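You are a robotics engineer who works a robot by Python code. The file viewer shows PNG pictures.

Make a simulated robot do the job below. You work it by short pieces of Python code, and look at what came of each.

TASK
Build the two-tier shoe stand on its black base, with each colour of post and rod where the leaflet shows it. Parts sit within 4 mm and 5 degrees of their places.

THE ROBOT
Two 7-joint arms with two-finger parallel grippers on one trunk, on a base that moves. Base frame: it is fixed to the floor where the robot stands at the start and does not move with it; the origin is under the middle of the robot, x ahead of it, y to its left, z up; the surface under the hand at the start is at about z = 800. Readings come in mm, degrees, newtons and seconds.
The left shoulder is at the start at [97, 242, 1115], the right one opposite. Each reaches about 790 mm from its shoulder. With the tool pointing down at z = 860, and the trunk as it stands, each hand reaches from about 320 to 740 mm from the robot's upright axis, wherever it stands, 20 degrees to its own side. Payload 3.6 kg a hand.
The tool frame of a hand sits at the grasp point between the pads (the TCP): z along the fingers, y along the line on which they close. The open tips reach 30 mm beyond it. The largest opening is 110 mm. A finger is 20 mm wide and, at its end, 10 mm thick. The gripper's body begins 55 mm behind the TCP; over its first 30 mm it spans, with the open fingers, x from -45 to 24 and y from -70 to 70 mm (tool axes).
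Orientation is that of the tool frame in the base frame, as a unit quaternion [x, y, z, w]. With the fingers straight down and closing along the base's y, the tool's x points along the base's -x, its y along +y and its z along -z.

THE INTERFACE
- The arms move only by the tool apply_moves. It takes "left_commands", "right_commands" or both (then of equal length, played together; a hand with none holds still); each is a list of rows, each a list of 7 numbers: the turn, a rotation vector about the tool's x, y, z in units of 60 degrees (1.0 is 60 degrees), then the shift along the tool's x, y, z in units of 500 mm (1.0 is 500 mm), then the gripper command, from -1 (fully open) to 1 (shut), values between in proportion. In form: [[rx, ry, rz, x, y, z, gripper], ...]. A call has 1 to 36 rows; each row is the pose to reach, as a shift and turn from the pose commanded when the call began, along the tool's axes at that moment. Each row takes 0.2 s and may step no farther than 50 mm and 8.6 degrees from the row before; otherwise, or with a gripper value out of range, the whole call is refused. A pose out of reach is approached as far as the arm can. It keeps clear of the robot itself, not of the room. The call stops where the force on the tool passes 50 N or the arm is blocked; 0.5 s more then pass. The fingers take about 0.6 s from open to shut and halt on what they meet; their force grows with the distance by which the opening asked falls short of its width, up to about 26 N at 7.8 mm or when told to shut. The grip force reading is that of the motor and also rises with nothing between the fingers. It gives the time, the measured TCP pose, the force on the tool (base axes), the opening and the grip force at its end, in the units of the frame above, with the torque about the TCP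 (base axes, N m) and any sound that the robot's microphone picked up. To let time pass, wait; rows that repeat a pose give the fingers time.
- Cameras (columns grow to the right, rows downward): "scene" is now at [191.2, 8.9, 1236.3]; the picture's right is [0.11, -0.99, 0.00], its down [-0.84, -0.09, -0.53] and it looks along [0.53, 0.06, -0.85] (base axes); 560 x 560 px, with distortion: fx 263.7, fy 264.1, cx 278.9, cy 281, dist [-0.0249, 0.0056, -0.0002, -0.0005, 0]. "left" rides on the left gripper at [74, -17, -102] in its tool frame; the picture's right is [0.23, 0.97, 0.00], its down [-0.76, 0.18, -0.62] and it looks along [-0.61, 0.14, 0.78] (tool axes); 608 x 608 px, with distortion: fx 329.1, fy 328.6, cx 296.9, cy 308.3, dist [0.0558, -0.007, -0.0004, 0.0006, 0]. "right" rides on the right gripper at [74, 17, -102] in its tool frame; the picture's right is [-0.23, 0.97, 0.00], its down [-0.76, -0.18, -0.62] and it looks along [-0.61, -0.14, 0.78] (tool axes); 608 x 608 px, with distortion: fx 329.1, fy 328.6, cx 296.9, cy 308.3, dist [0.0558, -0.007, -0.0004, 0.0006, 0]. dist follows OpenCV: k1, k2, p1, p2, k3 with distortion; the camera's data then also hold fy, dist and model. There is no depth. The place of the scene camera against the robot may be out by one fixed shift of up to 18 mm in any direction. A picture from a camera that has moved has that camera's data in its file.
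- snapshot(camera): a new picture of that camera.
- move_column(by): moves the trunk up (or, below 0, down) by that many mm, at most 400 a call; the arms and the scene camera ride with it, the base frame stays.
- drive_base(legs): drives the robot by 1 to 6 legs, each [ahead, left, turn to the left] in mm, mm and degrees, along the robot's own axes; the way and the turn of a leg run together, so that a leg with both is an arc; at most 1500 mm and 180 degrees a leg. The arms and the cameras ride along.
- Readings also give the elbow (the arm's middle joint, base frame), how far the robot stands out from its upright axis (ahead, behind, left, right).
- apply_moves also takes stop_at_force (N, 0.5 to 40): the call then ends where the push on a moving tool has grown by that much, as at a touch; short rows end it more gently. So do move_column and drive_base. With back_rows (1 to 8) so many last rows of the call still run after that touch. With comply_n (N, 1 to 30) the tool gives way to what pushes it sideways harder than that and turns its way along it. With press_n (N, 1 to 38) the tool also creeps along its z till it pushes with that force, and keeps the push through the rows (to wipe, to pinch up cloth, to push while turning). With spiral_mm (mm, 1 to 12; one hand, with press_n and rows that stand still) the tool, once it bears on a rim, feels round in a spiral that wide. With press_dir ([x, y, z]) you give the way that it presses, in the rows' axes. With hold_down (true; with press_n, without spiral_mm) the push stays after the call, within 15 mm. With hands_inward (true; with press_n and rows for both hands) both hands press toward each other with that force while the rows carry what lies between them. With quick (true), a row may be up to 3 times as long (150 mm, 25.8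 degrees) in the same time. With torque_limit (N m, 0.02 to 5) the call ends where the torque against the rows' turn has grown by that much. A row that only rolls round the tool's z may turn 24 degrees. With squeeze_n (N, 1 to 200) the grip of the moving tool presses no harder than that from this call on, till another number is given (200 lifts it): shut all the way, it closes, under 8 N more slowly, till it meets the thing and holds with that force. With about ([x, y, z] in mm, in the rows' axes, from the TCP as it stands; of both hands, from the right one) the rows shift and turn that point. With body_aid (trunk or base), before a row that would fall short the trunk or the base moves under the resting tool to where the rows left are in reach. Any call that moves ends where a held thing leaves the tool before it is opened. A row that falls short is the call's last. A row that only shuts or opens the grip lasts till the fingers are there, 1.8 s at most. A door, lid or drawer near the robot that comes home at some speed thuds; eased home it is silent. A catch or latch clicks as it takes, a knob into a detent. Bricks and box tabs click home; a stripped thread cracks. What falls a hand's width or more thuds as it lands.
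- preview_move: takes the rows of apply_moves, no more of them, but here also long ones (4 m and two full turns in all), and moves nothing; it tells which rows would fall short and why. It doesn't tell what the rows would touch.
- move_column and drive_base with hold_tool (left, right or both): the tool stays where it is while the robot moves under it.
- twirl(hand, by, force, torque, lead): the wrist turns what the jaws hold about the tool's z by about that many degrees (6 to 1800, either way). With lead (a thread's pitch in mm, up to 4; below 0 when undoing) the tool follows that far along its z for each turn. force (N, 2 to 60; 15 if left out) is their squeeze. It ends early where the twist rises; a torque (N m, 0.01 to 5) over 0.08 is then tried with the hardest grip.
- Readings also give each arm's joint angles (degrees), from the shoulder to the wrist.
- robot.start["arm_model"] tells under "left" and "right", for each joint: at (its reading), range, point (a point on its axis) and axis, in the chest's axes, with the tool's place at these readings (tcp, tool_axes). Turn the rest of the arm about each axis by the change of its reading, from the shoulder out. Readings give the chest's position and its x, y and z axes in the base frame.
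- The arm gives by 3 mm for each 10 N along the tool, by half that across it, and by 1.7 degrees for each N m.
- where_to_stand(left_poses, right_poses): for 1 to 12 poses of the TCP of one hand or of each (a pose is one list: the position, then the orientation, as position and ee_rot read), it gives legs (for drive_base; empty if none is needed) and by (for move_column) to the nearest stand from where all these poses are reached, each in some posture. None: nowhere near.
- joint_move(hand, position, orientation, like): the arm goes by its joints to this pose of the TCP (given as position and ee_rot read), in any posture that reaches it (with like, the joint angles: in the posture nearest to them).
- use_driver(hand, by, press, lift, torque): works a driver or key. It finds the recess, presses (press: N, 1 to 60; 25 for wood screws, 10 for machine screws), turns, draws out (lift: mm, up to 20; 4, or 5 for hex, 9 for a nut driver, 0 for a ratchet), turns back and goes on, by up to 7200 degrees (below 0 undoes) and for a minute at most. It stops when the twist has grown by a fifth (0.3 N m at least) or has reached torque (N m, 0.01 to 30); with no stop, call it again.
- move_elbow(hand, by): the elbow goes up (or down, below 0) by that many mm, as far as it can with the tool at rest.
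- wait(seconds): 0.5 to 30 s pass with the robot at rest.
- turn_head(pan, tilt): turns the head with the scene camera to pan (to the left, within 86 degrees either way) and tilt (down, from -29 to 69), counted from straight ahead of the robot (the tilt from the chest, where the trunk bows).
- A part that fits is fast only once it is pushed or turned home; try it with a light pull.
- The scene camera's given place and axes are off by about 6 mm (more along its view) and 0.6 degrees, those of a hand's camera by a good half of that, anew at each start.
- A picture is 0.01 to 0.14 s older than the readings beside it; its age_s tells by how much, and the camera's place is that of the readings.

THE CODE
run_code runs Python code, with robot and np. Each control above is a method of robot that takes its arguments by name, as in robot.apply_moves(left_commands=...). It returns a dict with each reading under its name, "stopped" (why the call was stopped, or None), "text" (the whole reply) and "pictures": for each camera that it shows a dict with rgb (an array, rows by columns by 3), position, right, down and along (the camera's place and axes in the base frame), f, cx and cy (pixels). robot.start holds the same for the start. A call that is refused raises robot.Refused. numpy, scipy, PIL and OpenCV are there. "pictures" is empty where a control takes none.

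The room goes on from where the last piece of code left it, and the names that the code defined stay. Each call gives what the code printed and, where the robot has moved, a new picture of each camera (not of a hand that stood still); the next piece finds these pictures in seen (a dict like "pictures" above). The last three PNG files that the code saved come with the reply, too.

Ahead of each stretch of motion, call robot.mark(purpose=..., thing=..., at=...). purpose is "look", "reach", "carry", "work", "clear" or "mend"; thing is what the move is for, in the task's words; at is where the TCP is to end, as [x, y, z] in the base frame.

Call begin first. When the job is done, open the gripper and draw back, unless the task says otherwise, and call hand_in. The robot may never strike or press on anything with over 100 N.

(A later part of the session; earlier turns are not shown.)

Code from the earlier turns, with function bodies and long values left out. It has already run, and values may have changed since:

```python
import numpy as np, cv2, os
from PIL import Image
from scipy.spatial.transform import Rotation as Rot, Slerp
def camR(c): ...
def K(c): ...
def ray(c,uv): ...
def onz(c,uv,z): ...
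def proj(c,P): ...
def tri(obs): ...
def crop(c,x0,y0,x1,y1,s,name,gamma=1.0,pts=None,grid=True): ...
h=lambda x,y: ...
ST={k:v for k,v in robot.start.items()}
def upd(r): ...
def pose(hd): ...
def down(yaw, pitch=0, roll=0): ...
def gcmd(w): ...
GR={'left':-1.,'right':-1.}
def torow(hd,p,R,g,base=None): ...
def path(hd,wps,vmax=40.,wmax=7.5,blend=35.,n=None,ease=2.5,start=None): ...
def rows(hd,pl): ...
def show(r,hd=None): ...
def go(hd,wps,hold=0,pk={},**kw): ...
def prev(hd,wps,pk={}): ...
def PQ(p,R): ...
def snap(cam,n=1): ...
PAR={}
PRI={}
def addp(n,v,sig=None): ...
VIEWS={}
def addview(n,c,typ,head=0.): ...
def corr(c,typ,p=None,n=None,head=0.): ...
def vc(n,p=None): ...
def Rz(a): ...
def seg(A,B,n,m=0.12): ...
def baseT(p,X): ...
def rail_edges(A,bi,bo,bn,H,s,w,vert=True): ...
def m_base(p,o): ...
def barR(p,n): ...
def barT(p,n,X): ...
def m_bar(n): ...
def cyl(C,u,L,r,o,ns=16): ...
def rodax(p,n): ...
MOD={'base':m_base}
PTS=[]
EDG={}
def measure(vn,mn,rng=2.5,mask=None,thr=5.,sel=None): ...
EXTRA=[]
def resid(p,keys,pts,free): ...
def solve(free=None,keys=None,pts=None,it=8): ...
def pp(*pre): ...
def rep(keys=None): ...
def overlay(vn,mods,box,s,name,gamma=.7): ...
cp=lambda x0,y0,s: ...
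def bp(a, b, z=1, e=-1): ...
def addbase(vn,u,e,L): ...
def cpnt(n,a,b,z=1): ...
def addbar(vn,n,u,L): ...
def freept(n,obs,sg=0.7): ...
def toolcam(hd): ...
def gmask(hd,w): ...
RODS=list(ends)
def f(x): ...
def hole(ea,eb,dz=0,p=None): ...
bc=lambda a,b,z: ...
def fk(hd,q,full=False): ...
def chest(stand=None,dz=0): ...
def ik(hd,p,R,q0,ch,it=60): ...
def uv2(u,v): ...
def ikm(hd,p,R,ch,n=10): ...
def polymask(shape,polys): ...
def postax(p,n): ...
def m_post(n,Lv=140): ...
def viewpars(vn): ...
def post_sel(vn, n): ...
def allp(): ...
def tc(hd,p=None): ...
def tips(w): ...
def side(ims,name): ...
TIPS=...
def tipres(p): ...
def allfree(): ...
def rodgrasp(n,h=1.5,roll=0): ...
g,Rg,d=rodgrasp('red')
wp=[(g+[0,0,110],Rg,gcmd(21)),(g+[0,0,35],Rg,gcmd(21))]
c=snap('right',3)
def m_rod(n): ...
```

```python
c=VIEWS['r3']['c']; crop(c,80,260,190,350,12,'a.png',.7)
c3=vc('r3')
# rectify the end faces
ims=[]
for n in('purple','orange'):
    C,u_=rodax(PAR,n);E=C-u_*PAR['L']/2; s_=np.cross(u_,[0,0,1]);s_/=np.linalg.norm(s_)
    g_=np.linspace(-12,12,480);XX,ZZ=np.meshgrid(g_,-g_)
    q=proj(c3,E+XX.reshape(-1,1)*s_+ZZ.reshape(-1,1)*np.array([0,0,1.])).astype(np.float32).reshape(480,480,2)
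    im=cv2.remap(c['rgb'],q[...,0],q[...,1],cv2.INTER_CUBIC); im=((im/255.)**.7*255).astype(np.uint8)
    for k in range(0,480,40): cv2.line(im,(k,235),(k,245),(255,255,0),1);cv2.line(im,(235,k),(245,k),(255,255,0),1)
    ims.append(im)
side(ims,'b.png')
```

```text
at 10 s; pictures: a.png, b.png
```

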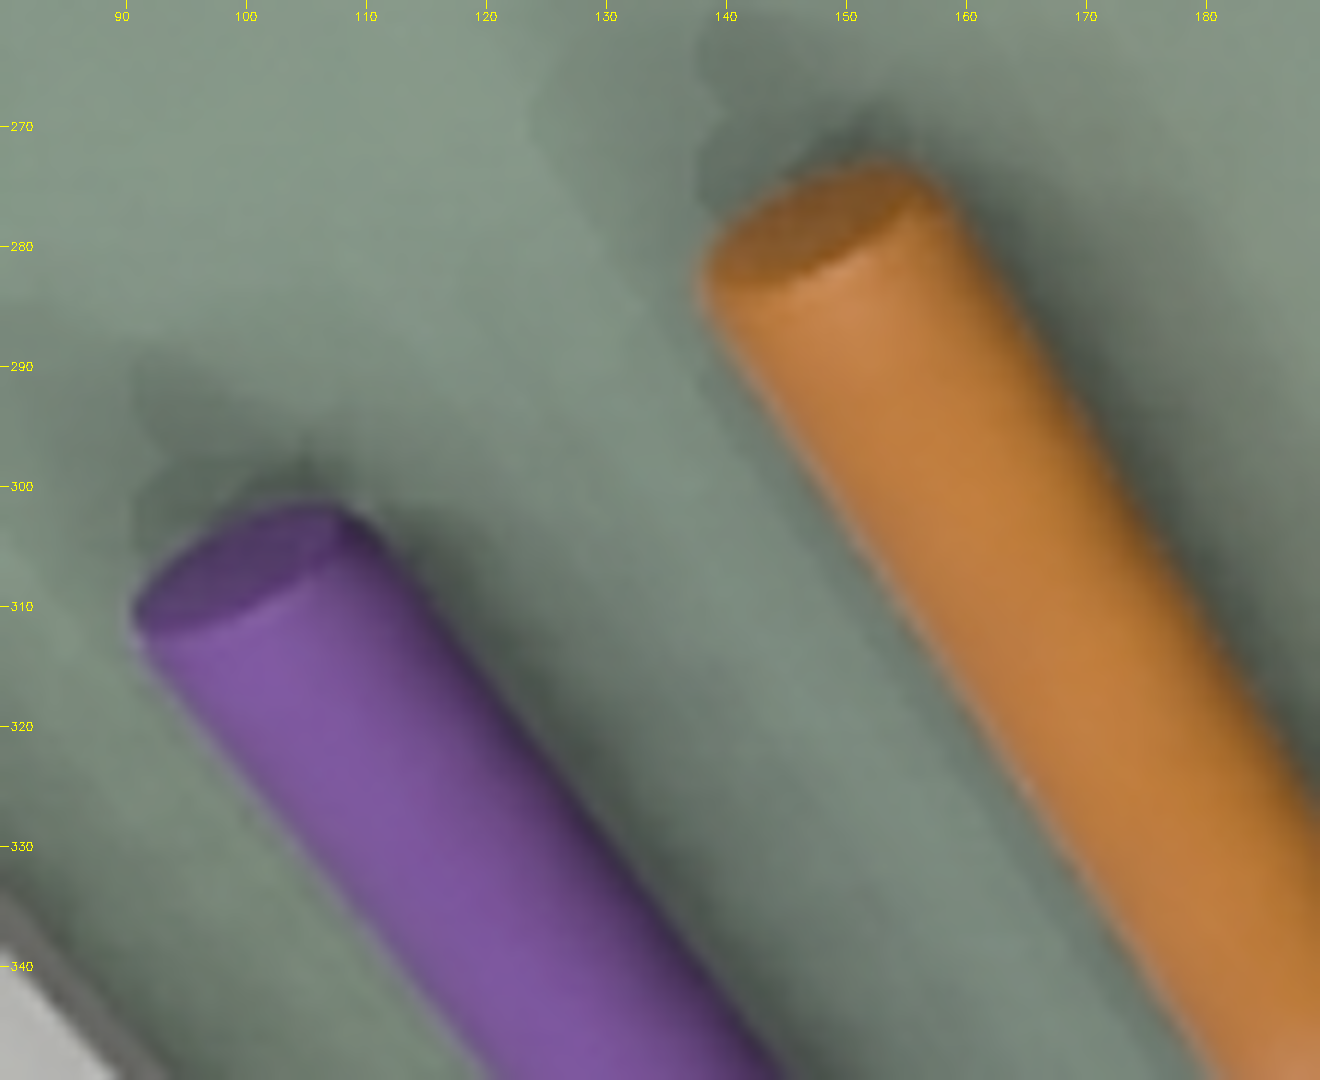

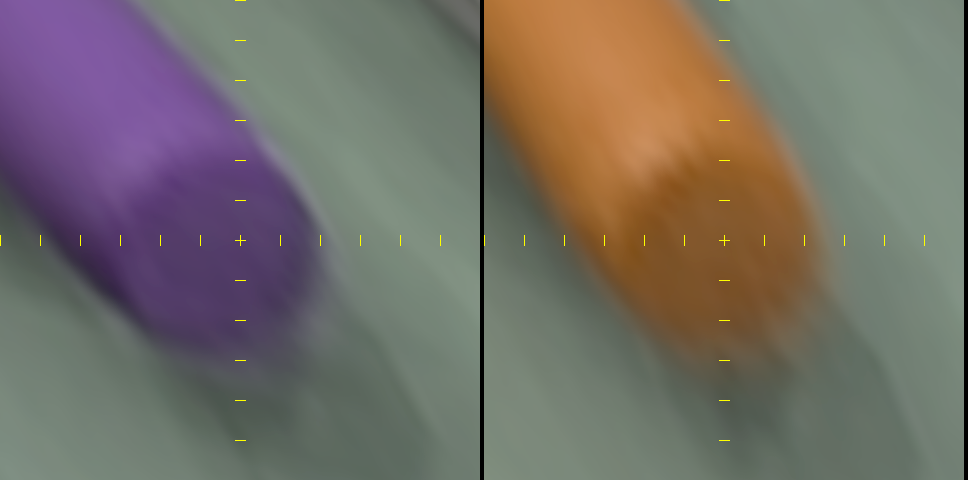

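```python
g,Rg,d=rodgrasp('red')
r=go('right',[(g,Rg,gcmd(21))],pk=dict(vmax=12,ease=1.5),stop_at_force=4)
```

```text
right p [434.9 -66.1 832.5] rpy [-0.   0.9 75.5] F [-0.1  0.2 -0.5] T [-0.01, -0.01, -0.02] w 21.3 gf 0.0 
   j [68.6, 52.5, -60.5, 101.2, 109.5, -117.4, -18.0] el [151.9, -127.1, 1007.0]
stopped: None clock 11.9
  | right joints allow a turn about the tool's z of: [190.0, -160.0]
at 12 s; pictures: scene, right
```

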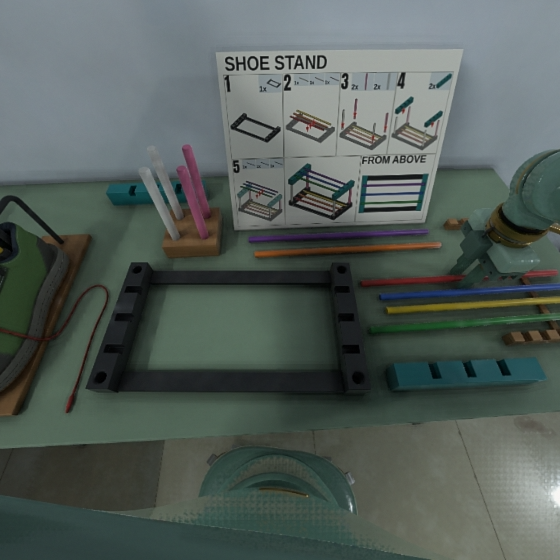

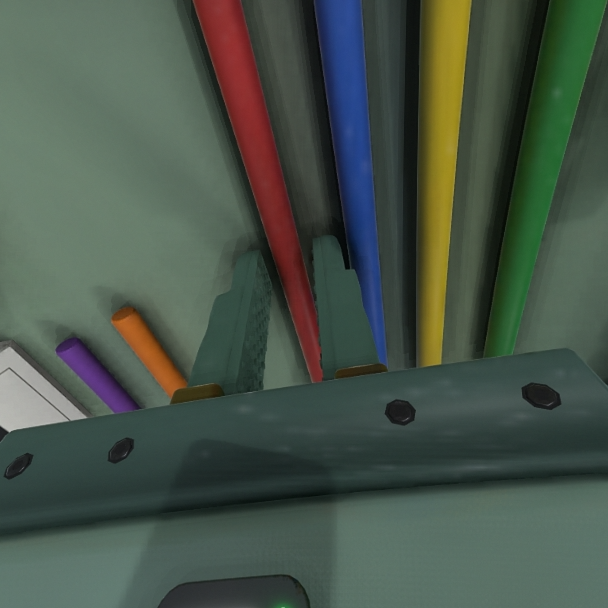

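```python
def grip(hd,g,n=1,**kw):
    r=upd(robot.apply_moves(**{hd+'_commands':[[0,0,0,0,0,0,g]]*n},**kw)); GR[hd]=g; show(r,hd); return r
bc=lambda a,b,z:baseT(PAR,(a,b,z))[0]
def inhand(n):
    p,R=pose('right'); C,u=rodax(PAR,n); o=R.inv().apply(C-p); print('rod in hand',o,R.inv().apply(u)*57.3); o[1]=0; return o
r=grip('right',1.)
assert 7<r['right_grip_width']<13
off=inhand('red')
Rt=down(PAR['byaw']+90)
p0,_=pose('right')
T=bc(-52,0,PAR['H']+6+9)-Rt.apply(off)
wp=[(p0+[0,0,80],None,1),(T+[0,0,45],Rt,1),(T,Rt,1)]
prev('right',wp,dict(blend=45))
robot.mark(purpose='carry',thing='red rod',at=list(map(float,T-[0,0,21])))
r=go('right',wp,pk=dict(blend=45)); print(T)
```

```text
right p [435.  -66.  832.5] rpy [-0.   0.9 75.6] F [0.  0.1 0.1] T [0.0, -0.02, 0.0] w 11.1 gf 26.1 
   j [68.7, 52.6, -60.5, 101.3, 109.6, -117.5, -17.9] el [151.9, -127.1, 1007.0]
stopped: None clock 13.0
  | right joints allow a turn about the tool's z of: [190.0, -160.0]
rod in hand [ 0.4 -0.2 19. ] [-57.3  -0.4   0. ]
17 every row is in reach
right p [428.9 375.6 875.3] rpy [ 0.1  0.1 71.8] F [ 0.2  0.7 -0.4] T [0.03, 0.0, -0.02] w 11.1 gf 26.0 
   j [89.6, -5.7, -89.2, 105.5, 117.6, -117.4, 53.9] el [379.8, 91.2, 1045.6]
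stopped: None clock 16.8
  | right joints allow a turn about the tool's z of: [160.0, -250.0]
[426.4 375.3 873.9]
at 17 s; pictures: scene, right
```

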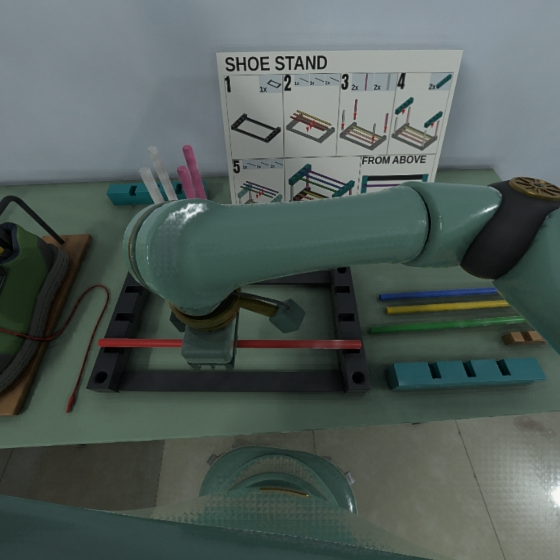

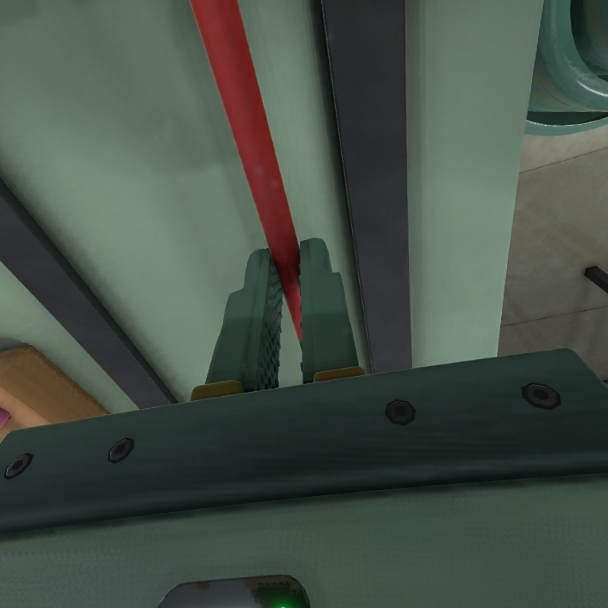

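```python
for n in RODS: PAR[n+'r']=5.8; PRI[n+'r']=(5.8,.3)
def sview(name,c,mods=('base',),mask=None):
    addview(name,c,'scene',ST['robot x, y, heading'][2])
    for k in range(3):
        addp(f'{name}_t{k}',PAR[f's2_t{k}'],.6); addp(f'{name}_r{k}',PAR[f's2_r{k}'],.05)
    if mask is not None: VIEWS[name]['mask']=mask
def setrod(n,C,u,sp=2.,sa=.5):
    for k,v,s_ in (('x',C[0],sp),('y',C[1],sp),('z',C[2]-PAR['zt'],sp/2),('yaw',np.degrees(np.arctan2(u[1],u[0])),sa),('pit',np.degrees(np.arcsin(u[2])),sa)): addp(n+k,v,s_)
def tob(X): return (np.atleast_2d(X)-[PAR['bx'],PAR['by'],PAR['zt']])@Rz(PAR['byaw'])
CNT=[0]
def hovercheck(n,off,box,extra=('base',),usehand=True):
    CNT[0]+=1; k=CNT[0]; sn,rn=f'hs{k}',f'hr{k}'; m=f'h{k}'
    sview(sn,snap('scene',4)); addview(rn,snap('right',2),'right'); VIEWS[rn]['mask']=gmask('right',11)
    p,R=pose('right'); setrod(m,p+R.apply(off),R.apply([-1,0,0])); addp(m+'r',5.8,.3); MOD[m]=m_rod(m)
    C,u_=rodax(PAR,m); print('expected ends',tob([C-u_*PAR['L']/2,C+u_*PAR['L']/2]).ravel())
    fr=[m+q for q in('x','y','z','yaw','pit','r')]
    for rg in (2.5,1.8):
        for e in extra: measure(sn,e,1.5,thr=6)
        measure(sn,m,rg,thr=10)
        if usehand: measure(rn,m,rg*2,thr=10)
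        keys=[q for q in EDG if q[0] in(sn,rn)]
        solve(fr+viewpars(sn)+viewpars(rn),keys=keys,pts=[])
    rep(keys); C,u_=rodax(PAR,m); E=tob([C-u_*PAR['L']/2,C+u_*PAR['L']/2]); print('seen ends',E.ravel(),'centre',E.mean(0)); pp(m+'*',sn+'_*')
    overlay(sn,[m]+list(extra),box,int(1500/(box[2]-box[0])),'a.png',.6)
    for q in keys: del EDG[q]
    return m,sn
m,sn=hovercheck('red',off,(80,300,380,400))
side([overlay(sn,[m,'base'],(85,320,145,375),12,None,.6),overlay(sn,[m,'base'],(320,320,380,375),12,None,.6)],'b.png')
```

```text
expected ends [ -50.2 -190.6   50.4  -49.2  192.6   49.8]
hs1/base:107,0.14  hs1/h1:36,0.21  hr1/h1:6,0.27  
seen ends [ -51.8 -189.6   52.1  -47.4  193.6   47.1] centre [-49.6   2.   49.6]
h1x=429.20(0.25)  h1y=376.09(0.55)  h1z=49.63(0.60)  h1yaw=71.26(0.13)  h1pit=-0.75(0.35)  h1r=5.86(0.08)
hs1_r0=0.01(0.04)  hs1_t0=-2.90(0.36)  hs1_r1=-0.02(0.04)  hs1_t1=2.45(0.32)  hs1_r2=0.02(0.03)  hs1_t2=-0.55(0.24)
at 17 s; pictures: a.png, b.png
```

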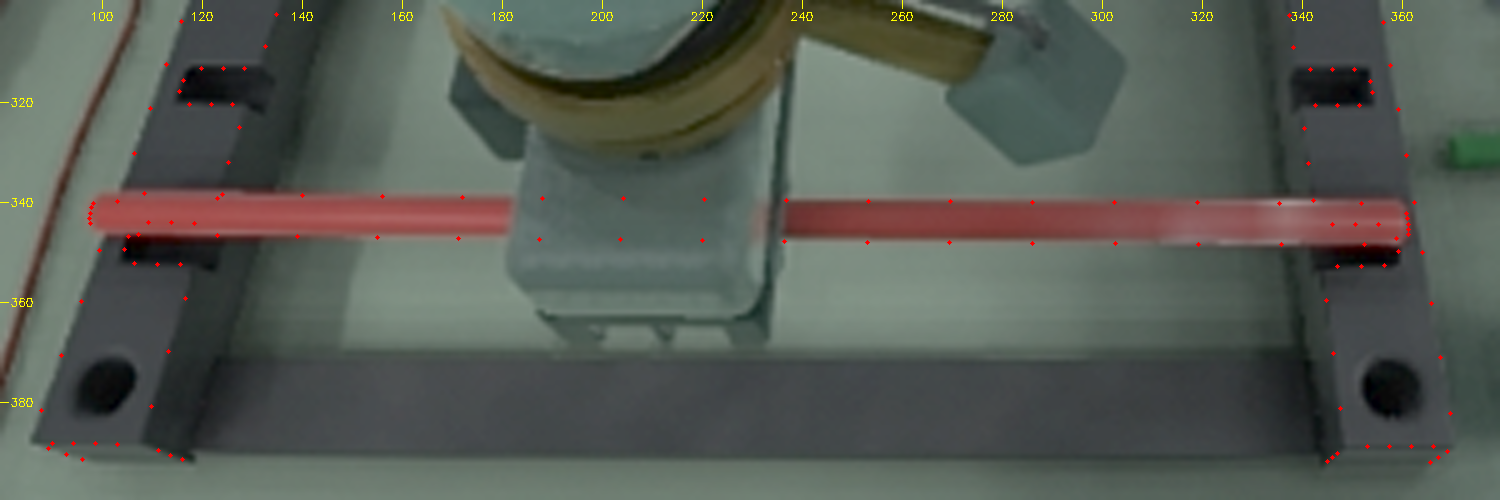

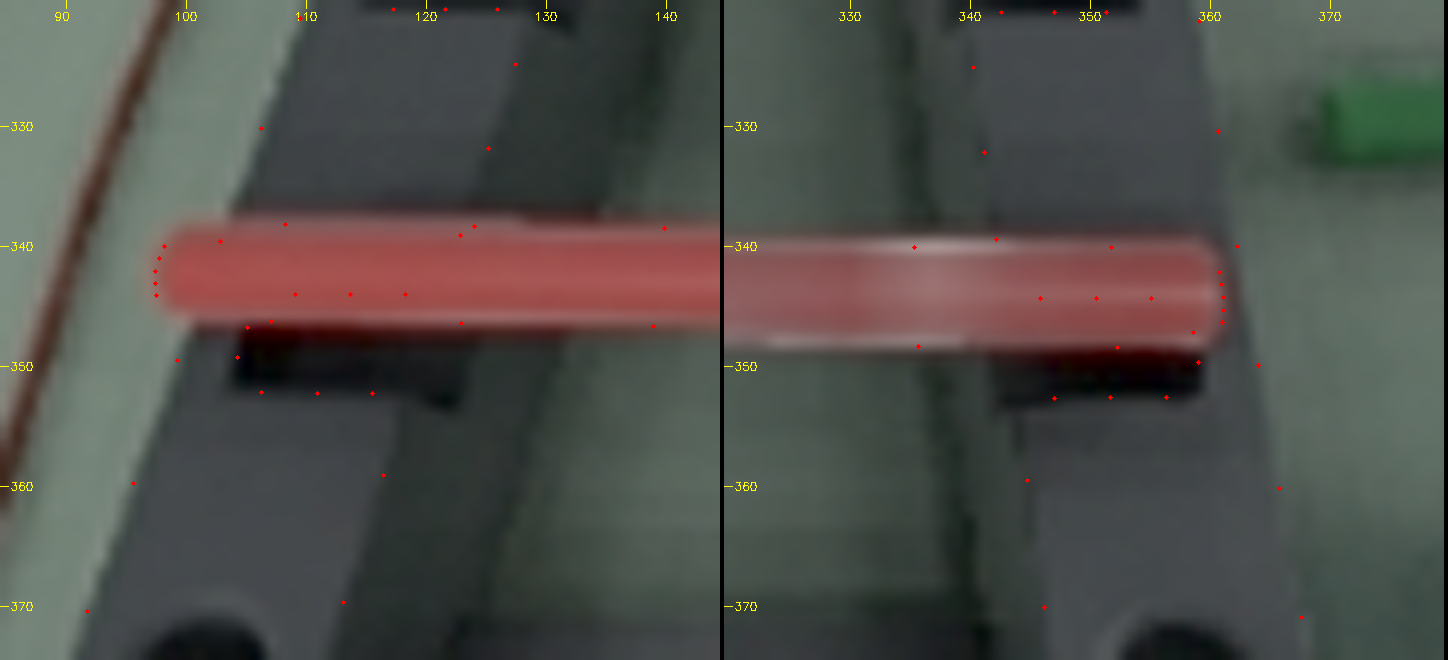

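```python
def m_rodD(n,ns=90):
    def f(p,o):
        C,u=rodax(p,n); return cyl(C,u,p['L'],p[n+'r'],o,ns)
    return f
def refit(m,sn,rn,extra=('base',)):
    MOD[m+'D']=m_rodD(m); fr=[m+q for q in('x','y','z','yaw','pit','r')]
    for it in range(2):
        for e in extra: measure(sn,e,1.5,thr=6)
        measure(sn,m,1.8,thr=10); measure(rn,m+'D',3,thr=10)
        keys=[q for q in EDG if q[0] in(sn,rn)]
        solve(fr+viewpars(sn)+viewpars(rn),keys=keys,pts=[])
    rep(keys); C,u_=rodax(PAR,m); E=tob([C-u_*PAR['L']/2,C+u_*PAR['L']/2]); print('seen ends',E.ravel(),'centre',E.mean(0)); pp(m+'*')
    for q in keys: del EDG[q]
refit('h1','hs1','hr1')
p,R=pose('right');C,u_=rodax(PAR,'h1');print(R.inv().apply(C-p),R.inv().apply(u_)*57.3)
overlay('hr1',['h1D'],(170,0,340,380),3,'a.png')
```

```text
hs1/base:107,0.13  hs1/h1:36,0.25  hr1/h1D:33,0.08  
seen ends [ -51.5 -189.8   51.7  -47.8  193.4   47.4] centre [-49.6   1.8  49.5]
h1x=429.08(0.25)  h1y=375.93(0.53)  h1z=49.55(0.59)  h1yaw=71.37(0.10)  h1pit=-0.63(0.33)  h1r=5.87(0.05)
[-0.4 -0.1 19.5] [-57.3  -0.4   0.5]
at 17 s; pictures: a.png
```

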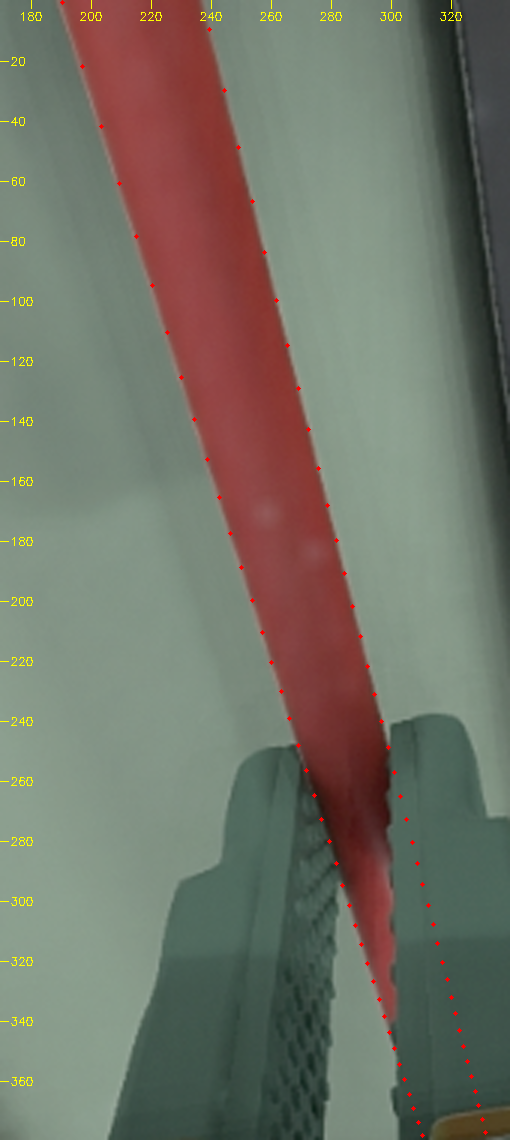

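```python
def align(hd,C,u,Ct,ut):
    p,R=pose(hd); ax=np.cross(u,ut); Rd=Rot.from_rotvec(ax/np.linalg.norm(ax)*np.arcsin(np.linalg.norm(ax))) if np.linalg.norm(ax)>1e-9 else Rot.identity()
    return Ct-Rd.apply(C-p),Rd*R
ub=Rz(PAR['byaw'])@[0,1,0.]
PAR['h1pit']=-0.45; PAR['h1yaw']=71.42
C,u_=rodax(PAR,'h1'); C=C-ub*0.3
pt,Rt=align('right',C,u_,bc(-52,0,PAR['H']+8),ub)
r=go('right',[(pt,Rt,1),(pt-[0,0,17],Rt,1)],pk=dict(vmax=4,ease=1,blend=2),stop_at_force=6)
print('target',pt,'rod centre height over rail top',r['right_position'][2]-pt[2]+8)
```

```text
right p [425.9 375.6 853.7] rpy [ 0.2 -0.5 72.3] F [-1.6  1.4 -1.3] T [0.01, 0.02, -0.07] w 11.1 gf 25.6 
   j [86.6, -5.0, -90.7, 105.6, 113.5, -116.0, 52.2] el [377.8, 88.9, 1027.7]
stopped: stopped in row 8 (right hand): the force on the tool changed by as much as was asked; the commanded pose now lies on the row's line, as far along as the tool got clock 19.1
  | right joints allow a turn about the tool's z of: [130.0, -240.0] | stopped in row 8 (right hand): the force on the tool changed by as much as was asked; the commanded pose now lies on the row's line, as far along as the tool got
target [426.1 374.7 867.5] rod centre height over rail top -5.753563381020513
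at 19 s; pictures: scene, right
```

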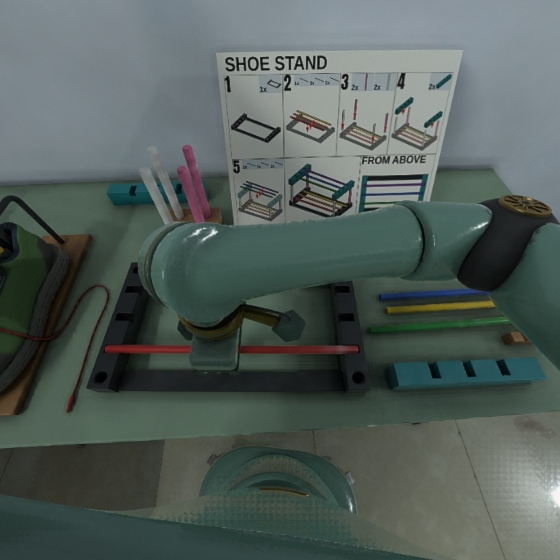

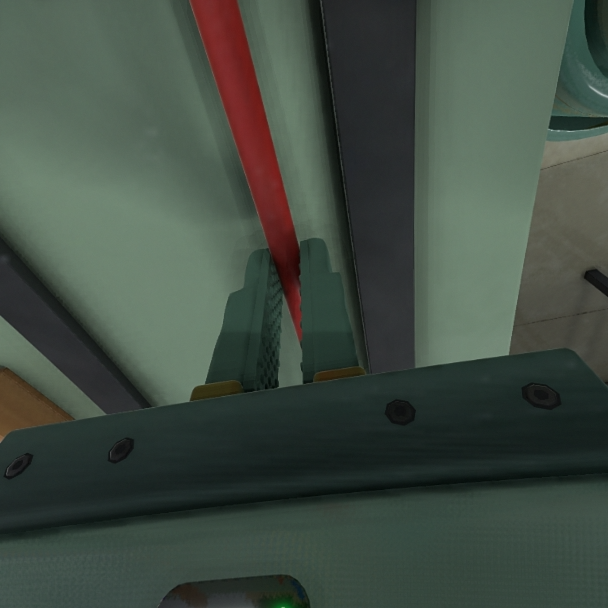

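```python
p,R=pose('right'); 
off2=np.array([-0.4,-0.1,19.5])
def hovercheck(off,box,extra=('base',),uh=(-1,0,0),sp=2.,sa=.5):
    CNT[0]+=1; k=CNT[0]; sn,rn=f'hs{k}',f'hr{k}'; m=f'h{k}'
    sview(sn,snap('scene',4)); addview(rn,snap('right',2),'right'); VIEWS[rn]['mask']=gmask('right',11)
    p,R=pose('right'); uh=np.array(uh,float); setrod(m,p+R.apply(off),R.apply(uh/np.linalg.norm(uh)),sp,sa); addp(m+'r',5.87,.1); MOD[m]=m_rod(m)
    C,u_=rodax(PAR,m); print('expected ends',tob([C-u_*PAR['L']/2,C+u_*PAR['L']/2]).ravel())
    refit(m,sn,rn,extra)
    C,u_=rodax(PAR,m); print('in hand',R.inv().apply(C-p),R.inv().apply(u_)*57.3)
    ims=[]
    for e in (1,-1):
        q=np.round(proj(vc(sn),C+e*u_*(PAR['L']/2-10))[0]).astype(int); q=np.clip(q,30,529)
        ims.append(overlay(sn,[m]+list(extra),(q[0]-30,q[1]-27,q[0]+30,q[1]+27),12,None,.6))
    side(ims,'b.png')
    return m,sn
m,sn=hovercheck(off2,None,uh=(-57.3,-.4,.4))
```

```text
expected ends [ -52.7 -190.5   27.8  -52.4  192.7   28.2]
hs2/base:116,0.17  hs2/h2:33,0.07  hr2/h2D:33,0.16  
seen ends [ -52.  -190.9   28.5  -51.4  192.4   28.5] centre [-51.7   0.8  28.5]
h2x=426.79(0.25)  h2y=375.54(0.53)  h2z=28.50(0.56)  h2yaw=71.82(0.10)  h2pit=0.00(0.33)  h2r=5.86(0.05)
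in hand [-0.1 -0.9 19. ] [-57.3  -0.5   0.5]
at 19 s; pictures: b.png
```

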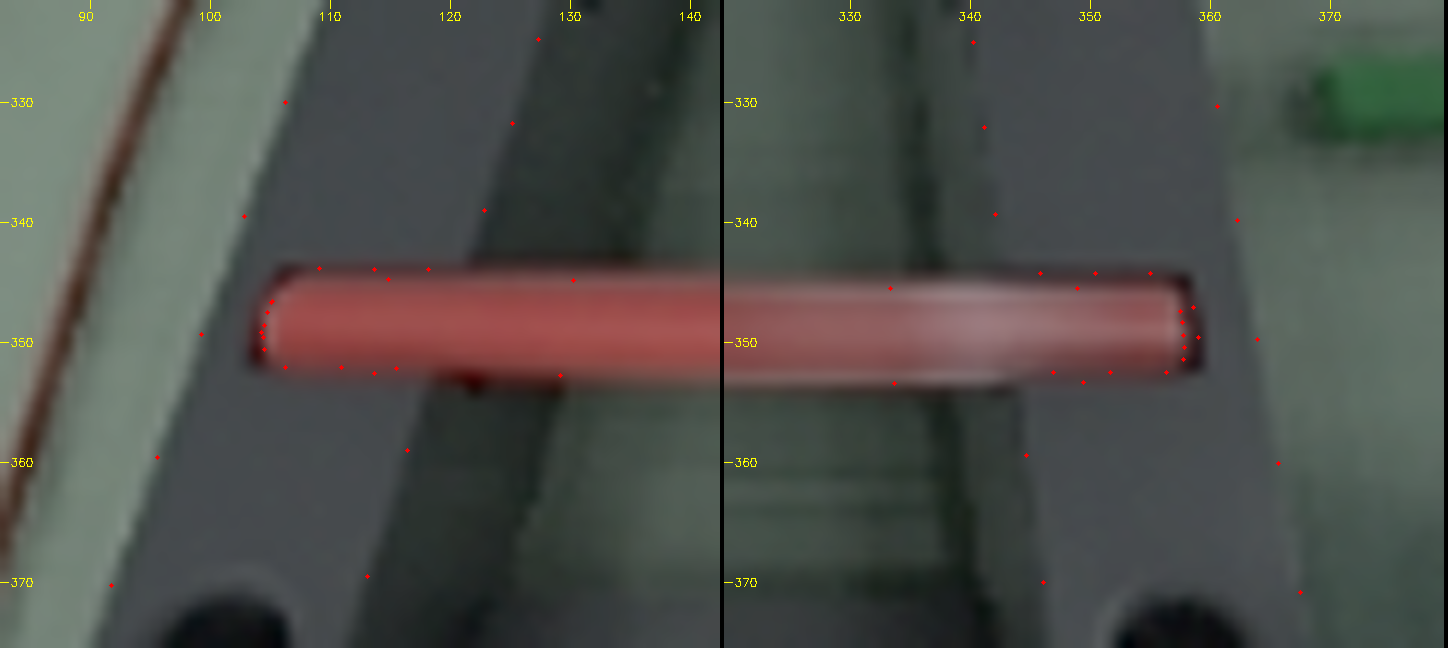

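```python
def rect(vn,fn,xr,yr,s,gam=.5,tick=5):
    c=vc(vn); xs=np.arange(xr[0],xr[1],1/s); ys=np.arange(yr[1],yr[0],-1/s); XX,YY=np.meshgrid(xs,ys)
    q=proj(c,fn(XX.ravel(),YY.ravel())).astype(np.float32).reshape(len(ys),len(xs),2)
    im=cv2.remap(c['rgb'],q[...,0],q[...,1],cv2.INTER_CUBIC).astype(float); im=np.clip((im/255.)**gam*255,0,255).astype(np.uint8)
    for y in np.arange(np.ceil(yr[0]/tick)*tick,yr[1],tick):
        Y=int((yr[1]-y)*s); cv2.line(im,(0,Y),(12,Y),(255,255,0),1); cv2.putText(im,f'{y:.0f}',(14,Y+4),0,.4,(255,255,0),1)
    for x in np.arange(np.ceil(xr[0]/tick/2)*tick*2,xr[1],tick*2):
        X=int((x-xr[0])*s); cv2.line(im,(X,0),(X,10),(255,255,0),1); cv2.putText(im,f'{x:.0f}',(X-8,22),0,.4,(255,255,0),1)
    return im
def stretch(im,lo=2,hi=85):
    a,b=np.percentile(im,[lo,hi]); return np.clip((im.astype(float)-a)/(b-a)*255,0,255).astype(np.uint8)
f1=lambda x,y:baseT(PAR,np.stack([x,0*x-PAR['Bi'],PAR['H']+y],1))
f2=lambda x,y:baseT(PAR,np.stack([x,0*x+PAR['Bi'],PAR['H']+y],1))
f3=lambda x,y:barT(PAR,'c1',np.stack([x,0*x+PAR['cW']/2,PAR['cH']+y],1))
f4=lambda x,y:barT(PAR,'c2',np.stack([x,0*x+PAR['cW']/2,PAR['cH']+y],1))
ims=[stretch(rect('l1',f1,(-70,70),(-22,6),10)),stretch(rect('s1',f2,(-70,70),(-22,6),10)),rect('r1',f3,(-70,70),(-22,6),10),rect('l2',f4,(-70,70),(-22,6),10)]
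Image.fromarray(np.vstack(ims)).save('a.png')
```

```text
at 19 s; pictures: a.png
```

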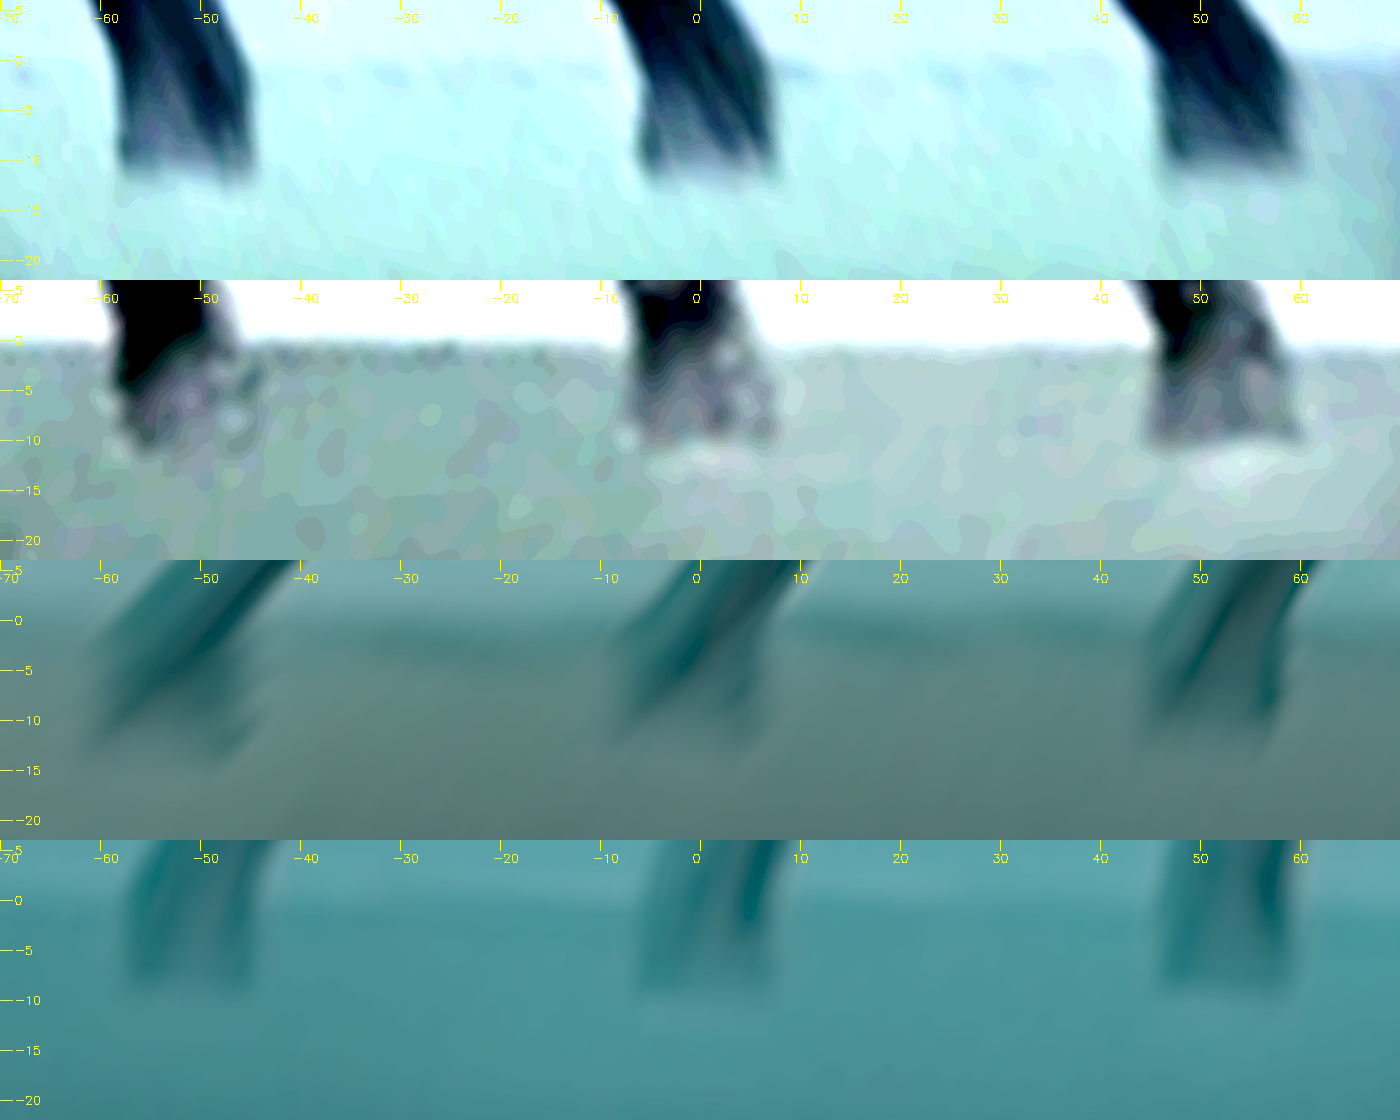

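```python
robot.mark(purpose='work',thing='red rod',at=[426,375.6,853.7])
p,R=pose('right')
r=go('right',[(p-[0,0,6],R,1)],pk=dict(vmax=2,ease=1),stop_at_force=15)
```

```text
right p [425.9 375.8 853.4] rpy [ 0.2 -0.5 72.3] F [-1.5 -0.4  2.2] T [0.02, 0.08, -0.06] w 11.1 gf 26.0 
   j [86.6, -5.0, -90.8, 105.5, 113.4, -115.7, 52.1] el [375.7, 85.2, 1028.7]
stopped: stopped in row 4 (right hand): the force on the tool changed by as much as was asked; the commanded pose now lies on the row's line, as far along as the tool got clock 20.6
  | right joints allow a turn about the tool's z of: [130.0, -240.0] | stopped in row 4 (right hand): the force on the tool changed by as much as was asked; the commanded pose now lies on the row's line, as far along as the tool got
at 21 s; pictures: scene
```

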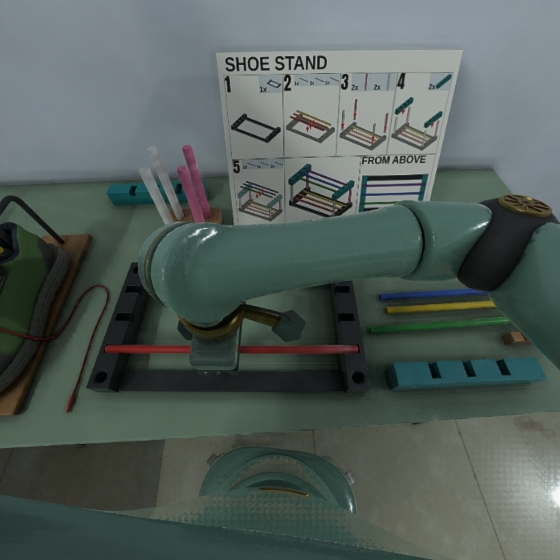

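```python
for k in list(EDG):
    if k[1]=='red' : pass
def rodgrasp(n,z=None,roll=0,dpit=0):
    C,u=rodax(PAR,n); R=down(PAR[n+'yaw'],PAR[n+'pit']+dpit,roll)
    d=C[2]-832.3 if z is None else C[2]-z
    return C+R.apply([0,0,d]),R
robot.mark(purpose='clear',thing='red rod',at=[426,376,905])
grip('right',gcmd(24))
PAR['orangex']-=0.3
g,Rg=rodgrasp('orange',832.0)
p,R=pose('right')
wp=[(p+[0,0,65],None,None),(g+[0,0,85],Rg,None),(g+[0,0,22],Rg,None)]
prev('right',wp,dict(blend=45))
robot.mark(purpose='reach',thing='orange rod',at=list(map(float,g)))
r=go('right',wp,pk=dict(blend=45))
c=snap('right',2); addview('r4',c,'right'); VIEWS['r4']['mask']=gmask('right',24)
for n in RODS: MOD[n+'D']=m_rodD(n)
overlay('r4',['orangeD','purpleD','blueD'],(0,0,608,420),2.4,'a.png'); print(g)
```

```text
right p [425.5 376.9 853.5] rpy [ 0.2 -0.5 72.2] F [ 0.7  0.  -0.3] T [-0.02, -0.01, 0.0] w 23.8 gf 0.1 
   j [86.6, -5.1, -90.9, 105.6, 113.4, -115.7, 52.2] el [375.7, 85.2, 1028.7]
stopped: None clock 21.1
  | right joints allow a turn about the tool's z of: [130.0, -240.0]
14 every row is in reach
right p [564.  103.6 854.4] rpy [ 0.1  0.1 75.8] F [-0.4  0.3  0.4] T [0.02, -0.03, -0.01] w 23.8 gf 0.1 
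   j [80.2, 19.5, -68.6, 82.6, 110.5, -124.4, 0.3] el [308.4, -27.5, 1008.7]
stopped: None clock 24.3
  | right joints allow a turn about the tool's z of: [180.0, -180.0]
[564.5 103.6 832. ]
at 24 s; pictures: scene, right, a.png
```

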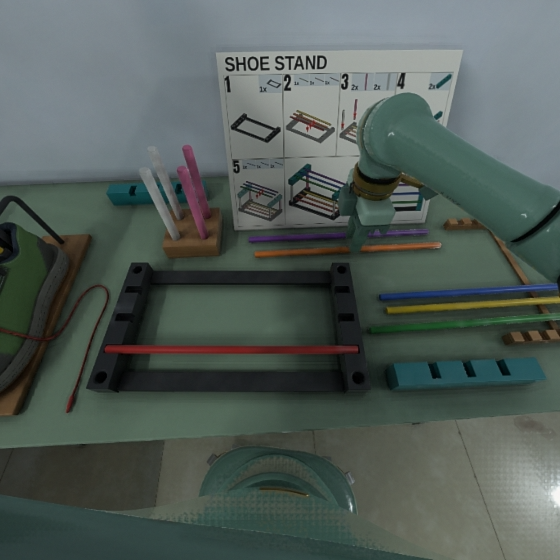

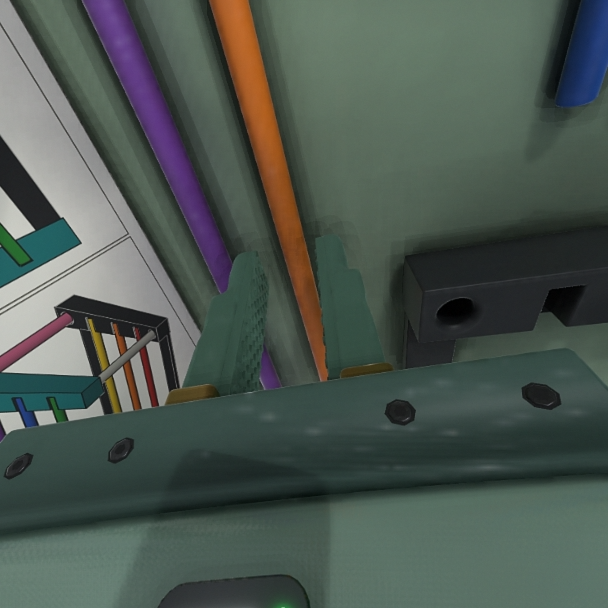

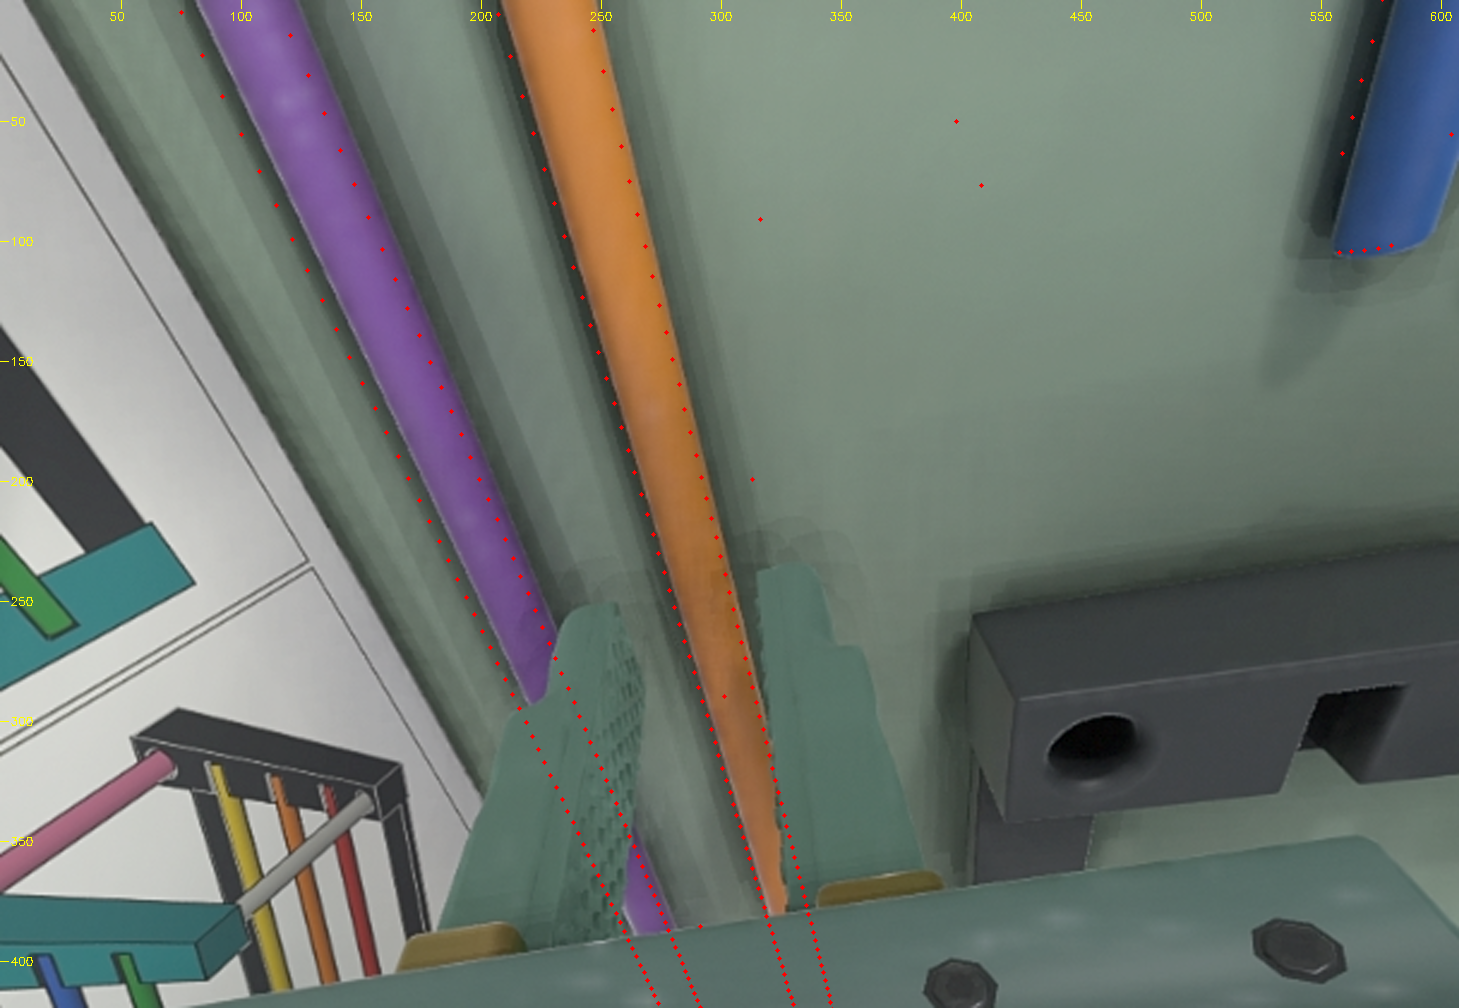

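```python
for n in ('orange','purple','blue','green','yellow'): PRI[n+'r']=(5.87,.05)
for n in ('orange','purple'): PRI[n+'z']=(5.9,.3)
def globalfree(): 
    used={k[0] for k in EDG}|{q[0] for q in PTS}
    import re
    out=[]
    for k in PAR:
        if k in('ha','hb','r') or re.match(r'h\d',k): continue
        mm=re.match(r'(\w+)_[rt]\d$',k)
        if mm and mm.group(1) in VIEWS and mm.group(1) not in used: continue
        out.append(k)
    return out
for rg in (6,3):
    for n in ('orange','purple','blue'): measure('r4',n+'D',rg,thr=12,sel=lambda i,P,q:i%2==0 or i>=180)
    measure('r4','base',min(rg,4),thr=5)
    print(solve(globalfree(),it=4))
allp();pp('r4_*');rep([k for k in EDG if k[0]=='r4'])
overlay('r4',['orangeD','purpleD','blueD','base'],(0,0,608,420),2.4,'a.png')
```

```text
(1008.4, 2426)
(1014.1, 2438)
scene_r0=0.25(0.05)  scene_t0=1.51(4.37)  scene_r1=0.02(0.05)  scene_t1=0.01(4.37)  scene_r2=-0.26(0.05)  scene_t2=2.28(4.38)
shift0=13.55(4.38)  shift1=1.34(4.38)  shift2=-0.85(4.53)
left_r0=-0.17(0.07)  left_t0=-2.86(0.25)  left_r1=-0.46(0.06)  left_t1=4.24(0.97)  left_r2=-0.03(0.05)  left_t2=0.90(1.22)
right_r0=-0.32(0.05)  right_t0=2.63(0.18)  right_r1=0.11(0.05)  right_t1=-0.46(0.96)  right_r2=0.04(0.05)  right_t2=0.91(1.22)
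zt=806.50(1.55)  bx=475.18(0.30)  by=358.78(0.25)  byaw=-18.03(0.04)
A=109.57(0.09)  Bi=169.18(0.13)  Bo=200.21(0.15)  Bn=192.70(0.15)  H=33.88(0.27)  s=51.97(0.06)  w=12.80(0.11)
cA=109.69(0.11)  cW=31.52(0.11)  cn=-8.19(0.10)  cH=34.32(0.27)  cw=12.69(0.14)
c1x=285.07(0.25)  c1y=52.33(0.27)  c1yaw=-106.15(0.06)
c2x=844.62(0.65)  c2y=456.58(0.46)  c2yaw=75.16(0.27)
L=382.73(0.29)  r=5.53(0.09)  ptop=182.33(0.41)  pr=8.21(0.08)
greenx=348.50(0.26)  greeny=-38.60(0.33)  greenz=7.62(0.32)  greenyaw=75.78(0.05)  greenpit=-1.07(0.14)  greenr=5.89(0.03)
yellowx=370.66(0.26)  yellowy=-83.44(0.32)  yellowz=8.15(0.32)  yellowyaw=75.23(0.06)  yellowpit=-1.13(0.11)  yellowr=5.89(0.03)
bluex=398.37(0.25)  bluey=-85.51(0.31)  bluez=8.59(0.32)  blueyaw=75.18(0.06)  bluepit=-1.25(0.11)  bluer=5.80(0.04)
redx=434.79(0.25)  redy=-66.63(0.28)  redz=7.65(0.37)  redyaw=75.28(0.07)  redpit=-0.87(0.12)  redr=5.64(0.06)
orangex=563.95(0.25)  orangey=103.95(0.27)  orangez=5.82(0.23)  orangeyaw=75.84(0.07)  orangepit=-0.02(0.05)  oranger=5.85(0.03)
purplex=604.45(0.31)  purpley=106.09(0.28)  purplez=5.52(0.23)  purpleyaw=75.46(0.09)  purplepit=0.00(0.05)  purpler=5.90(0.04)
wNx=677.20(0.75)  wNy=429.39(0.48)  wNa=-0.03(0.52)  wNb=-0.08(0.27)
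pNx=662.20(0.72)  pNy=374.95(0.48)  pNa=-0.27(0.50)  pNb=-0.25(0.26)
wFx=731.53(0.88)  wFy=415.65(0.55)  wFa=0.13(0.63)  wFb=0.25(0.30)
pFx=716.32(0.83)  pFy=361.22(0.52)  pFa=-0.28(0.58)  pFb=0.10(0.31)
r4_r0=0.02(0.04)  r4_t0=-0.50(0.19)  r4_r1=-0.04(0.04)  r4_t1=-0.37(0.18)  r4_r2=-0.03(0.04)  r4_t2=0.07(0.20)
r4/orangeD:38,0.23  r4/purpleD:23,0.26  r4/blueD:7,0.17  r4/base:20,0.65
at 24 s; pictures: a.png
```

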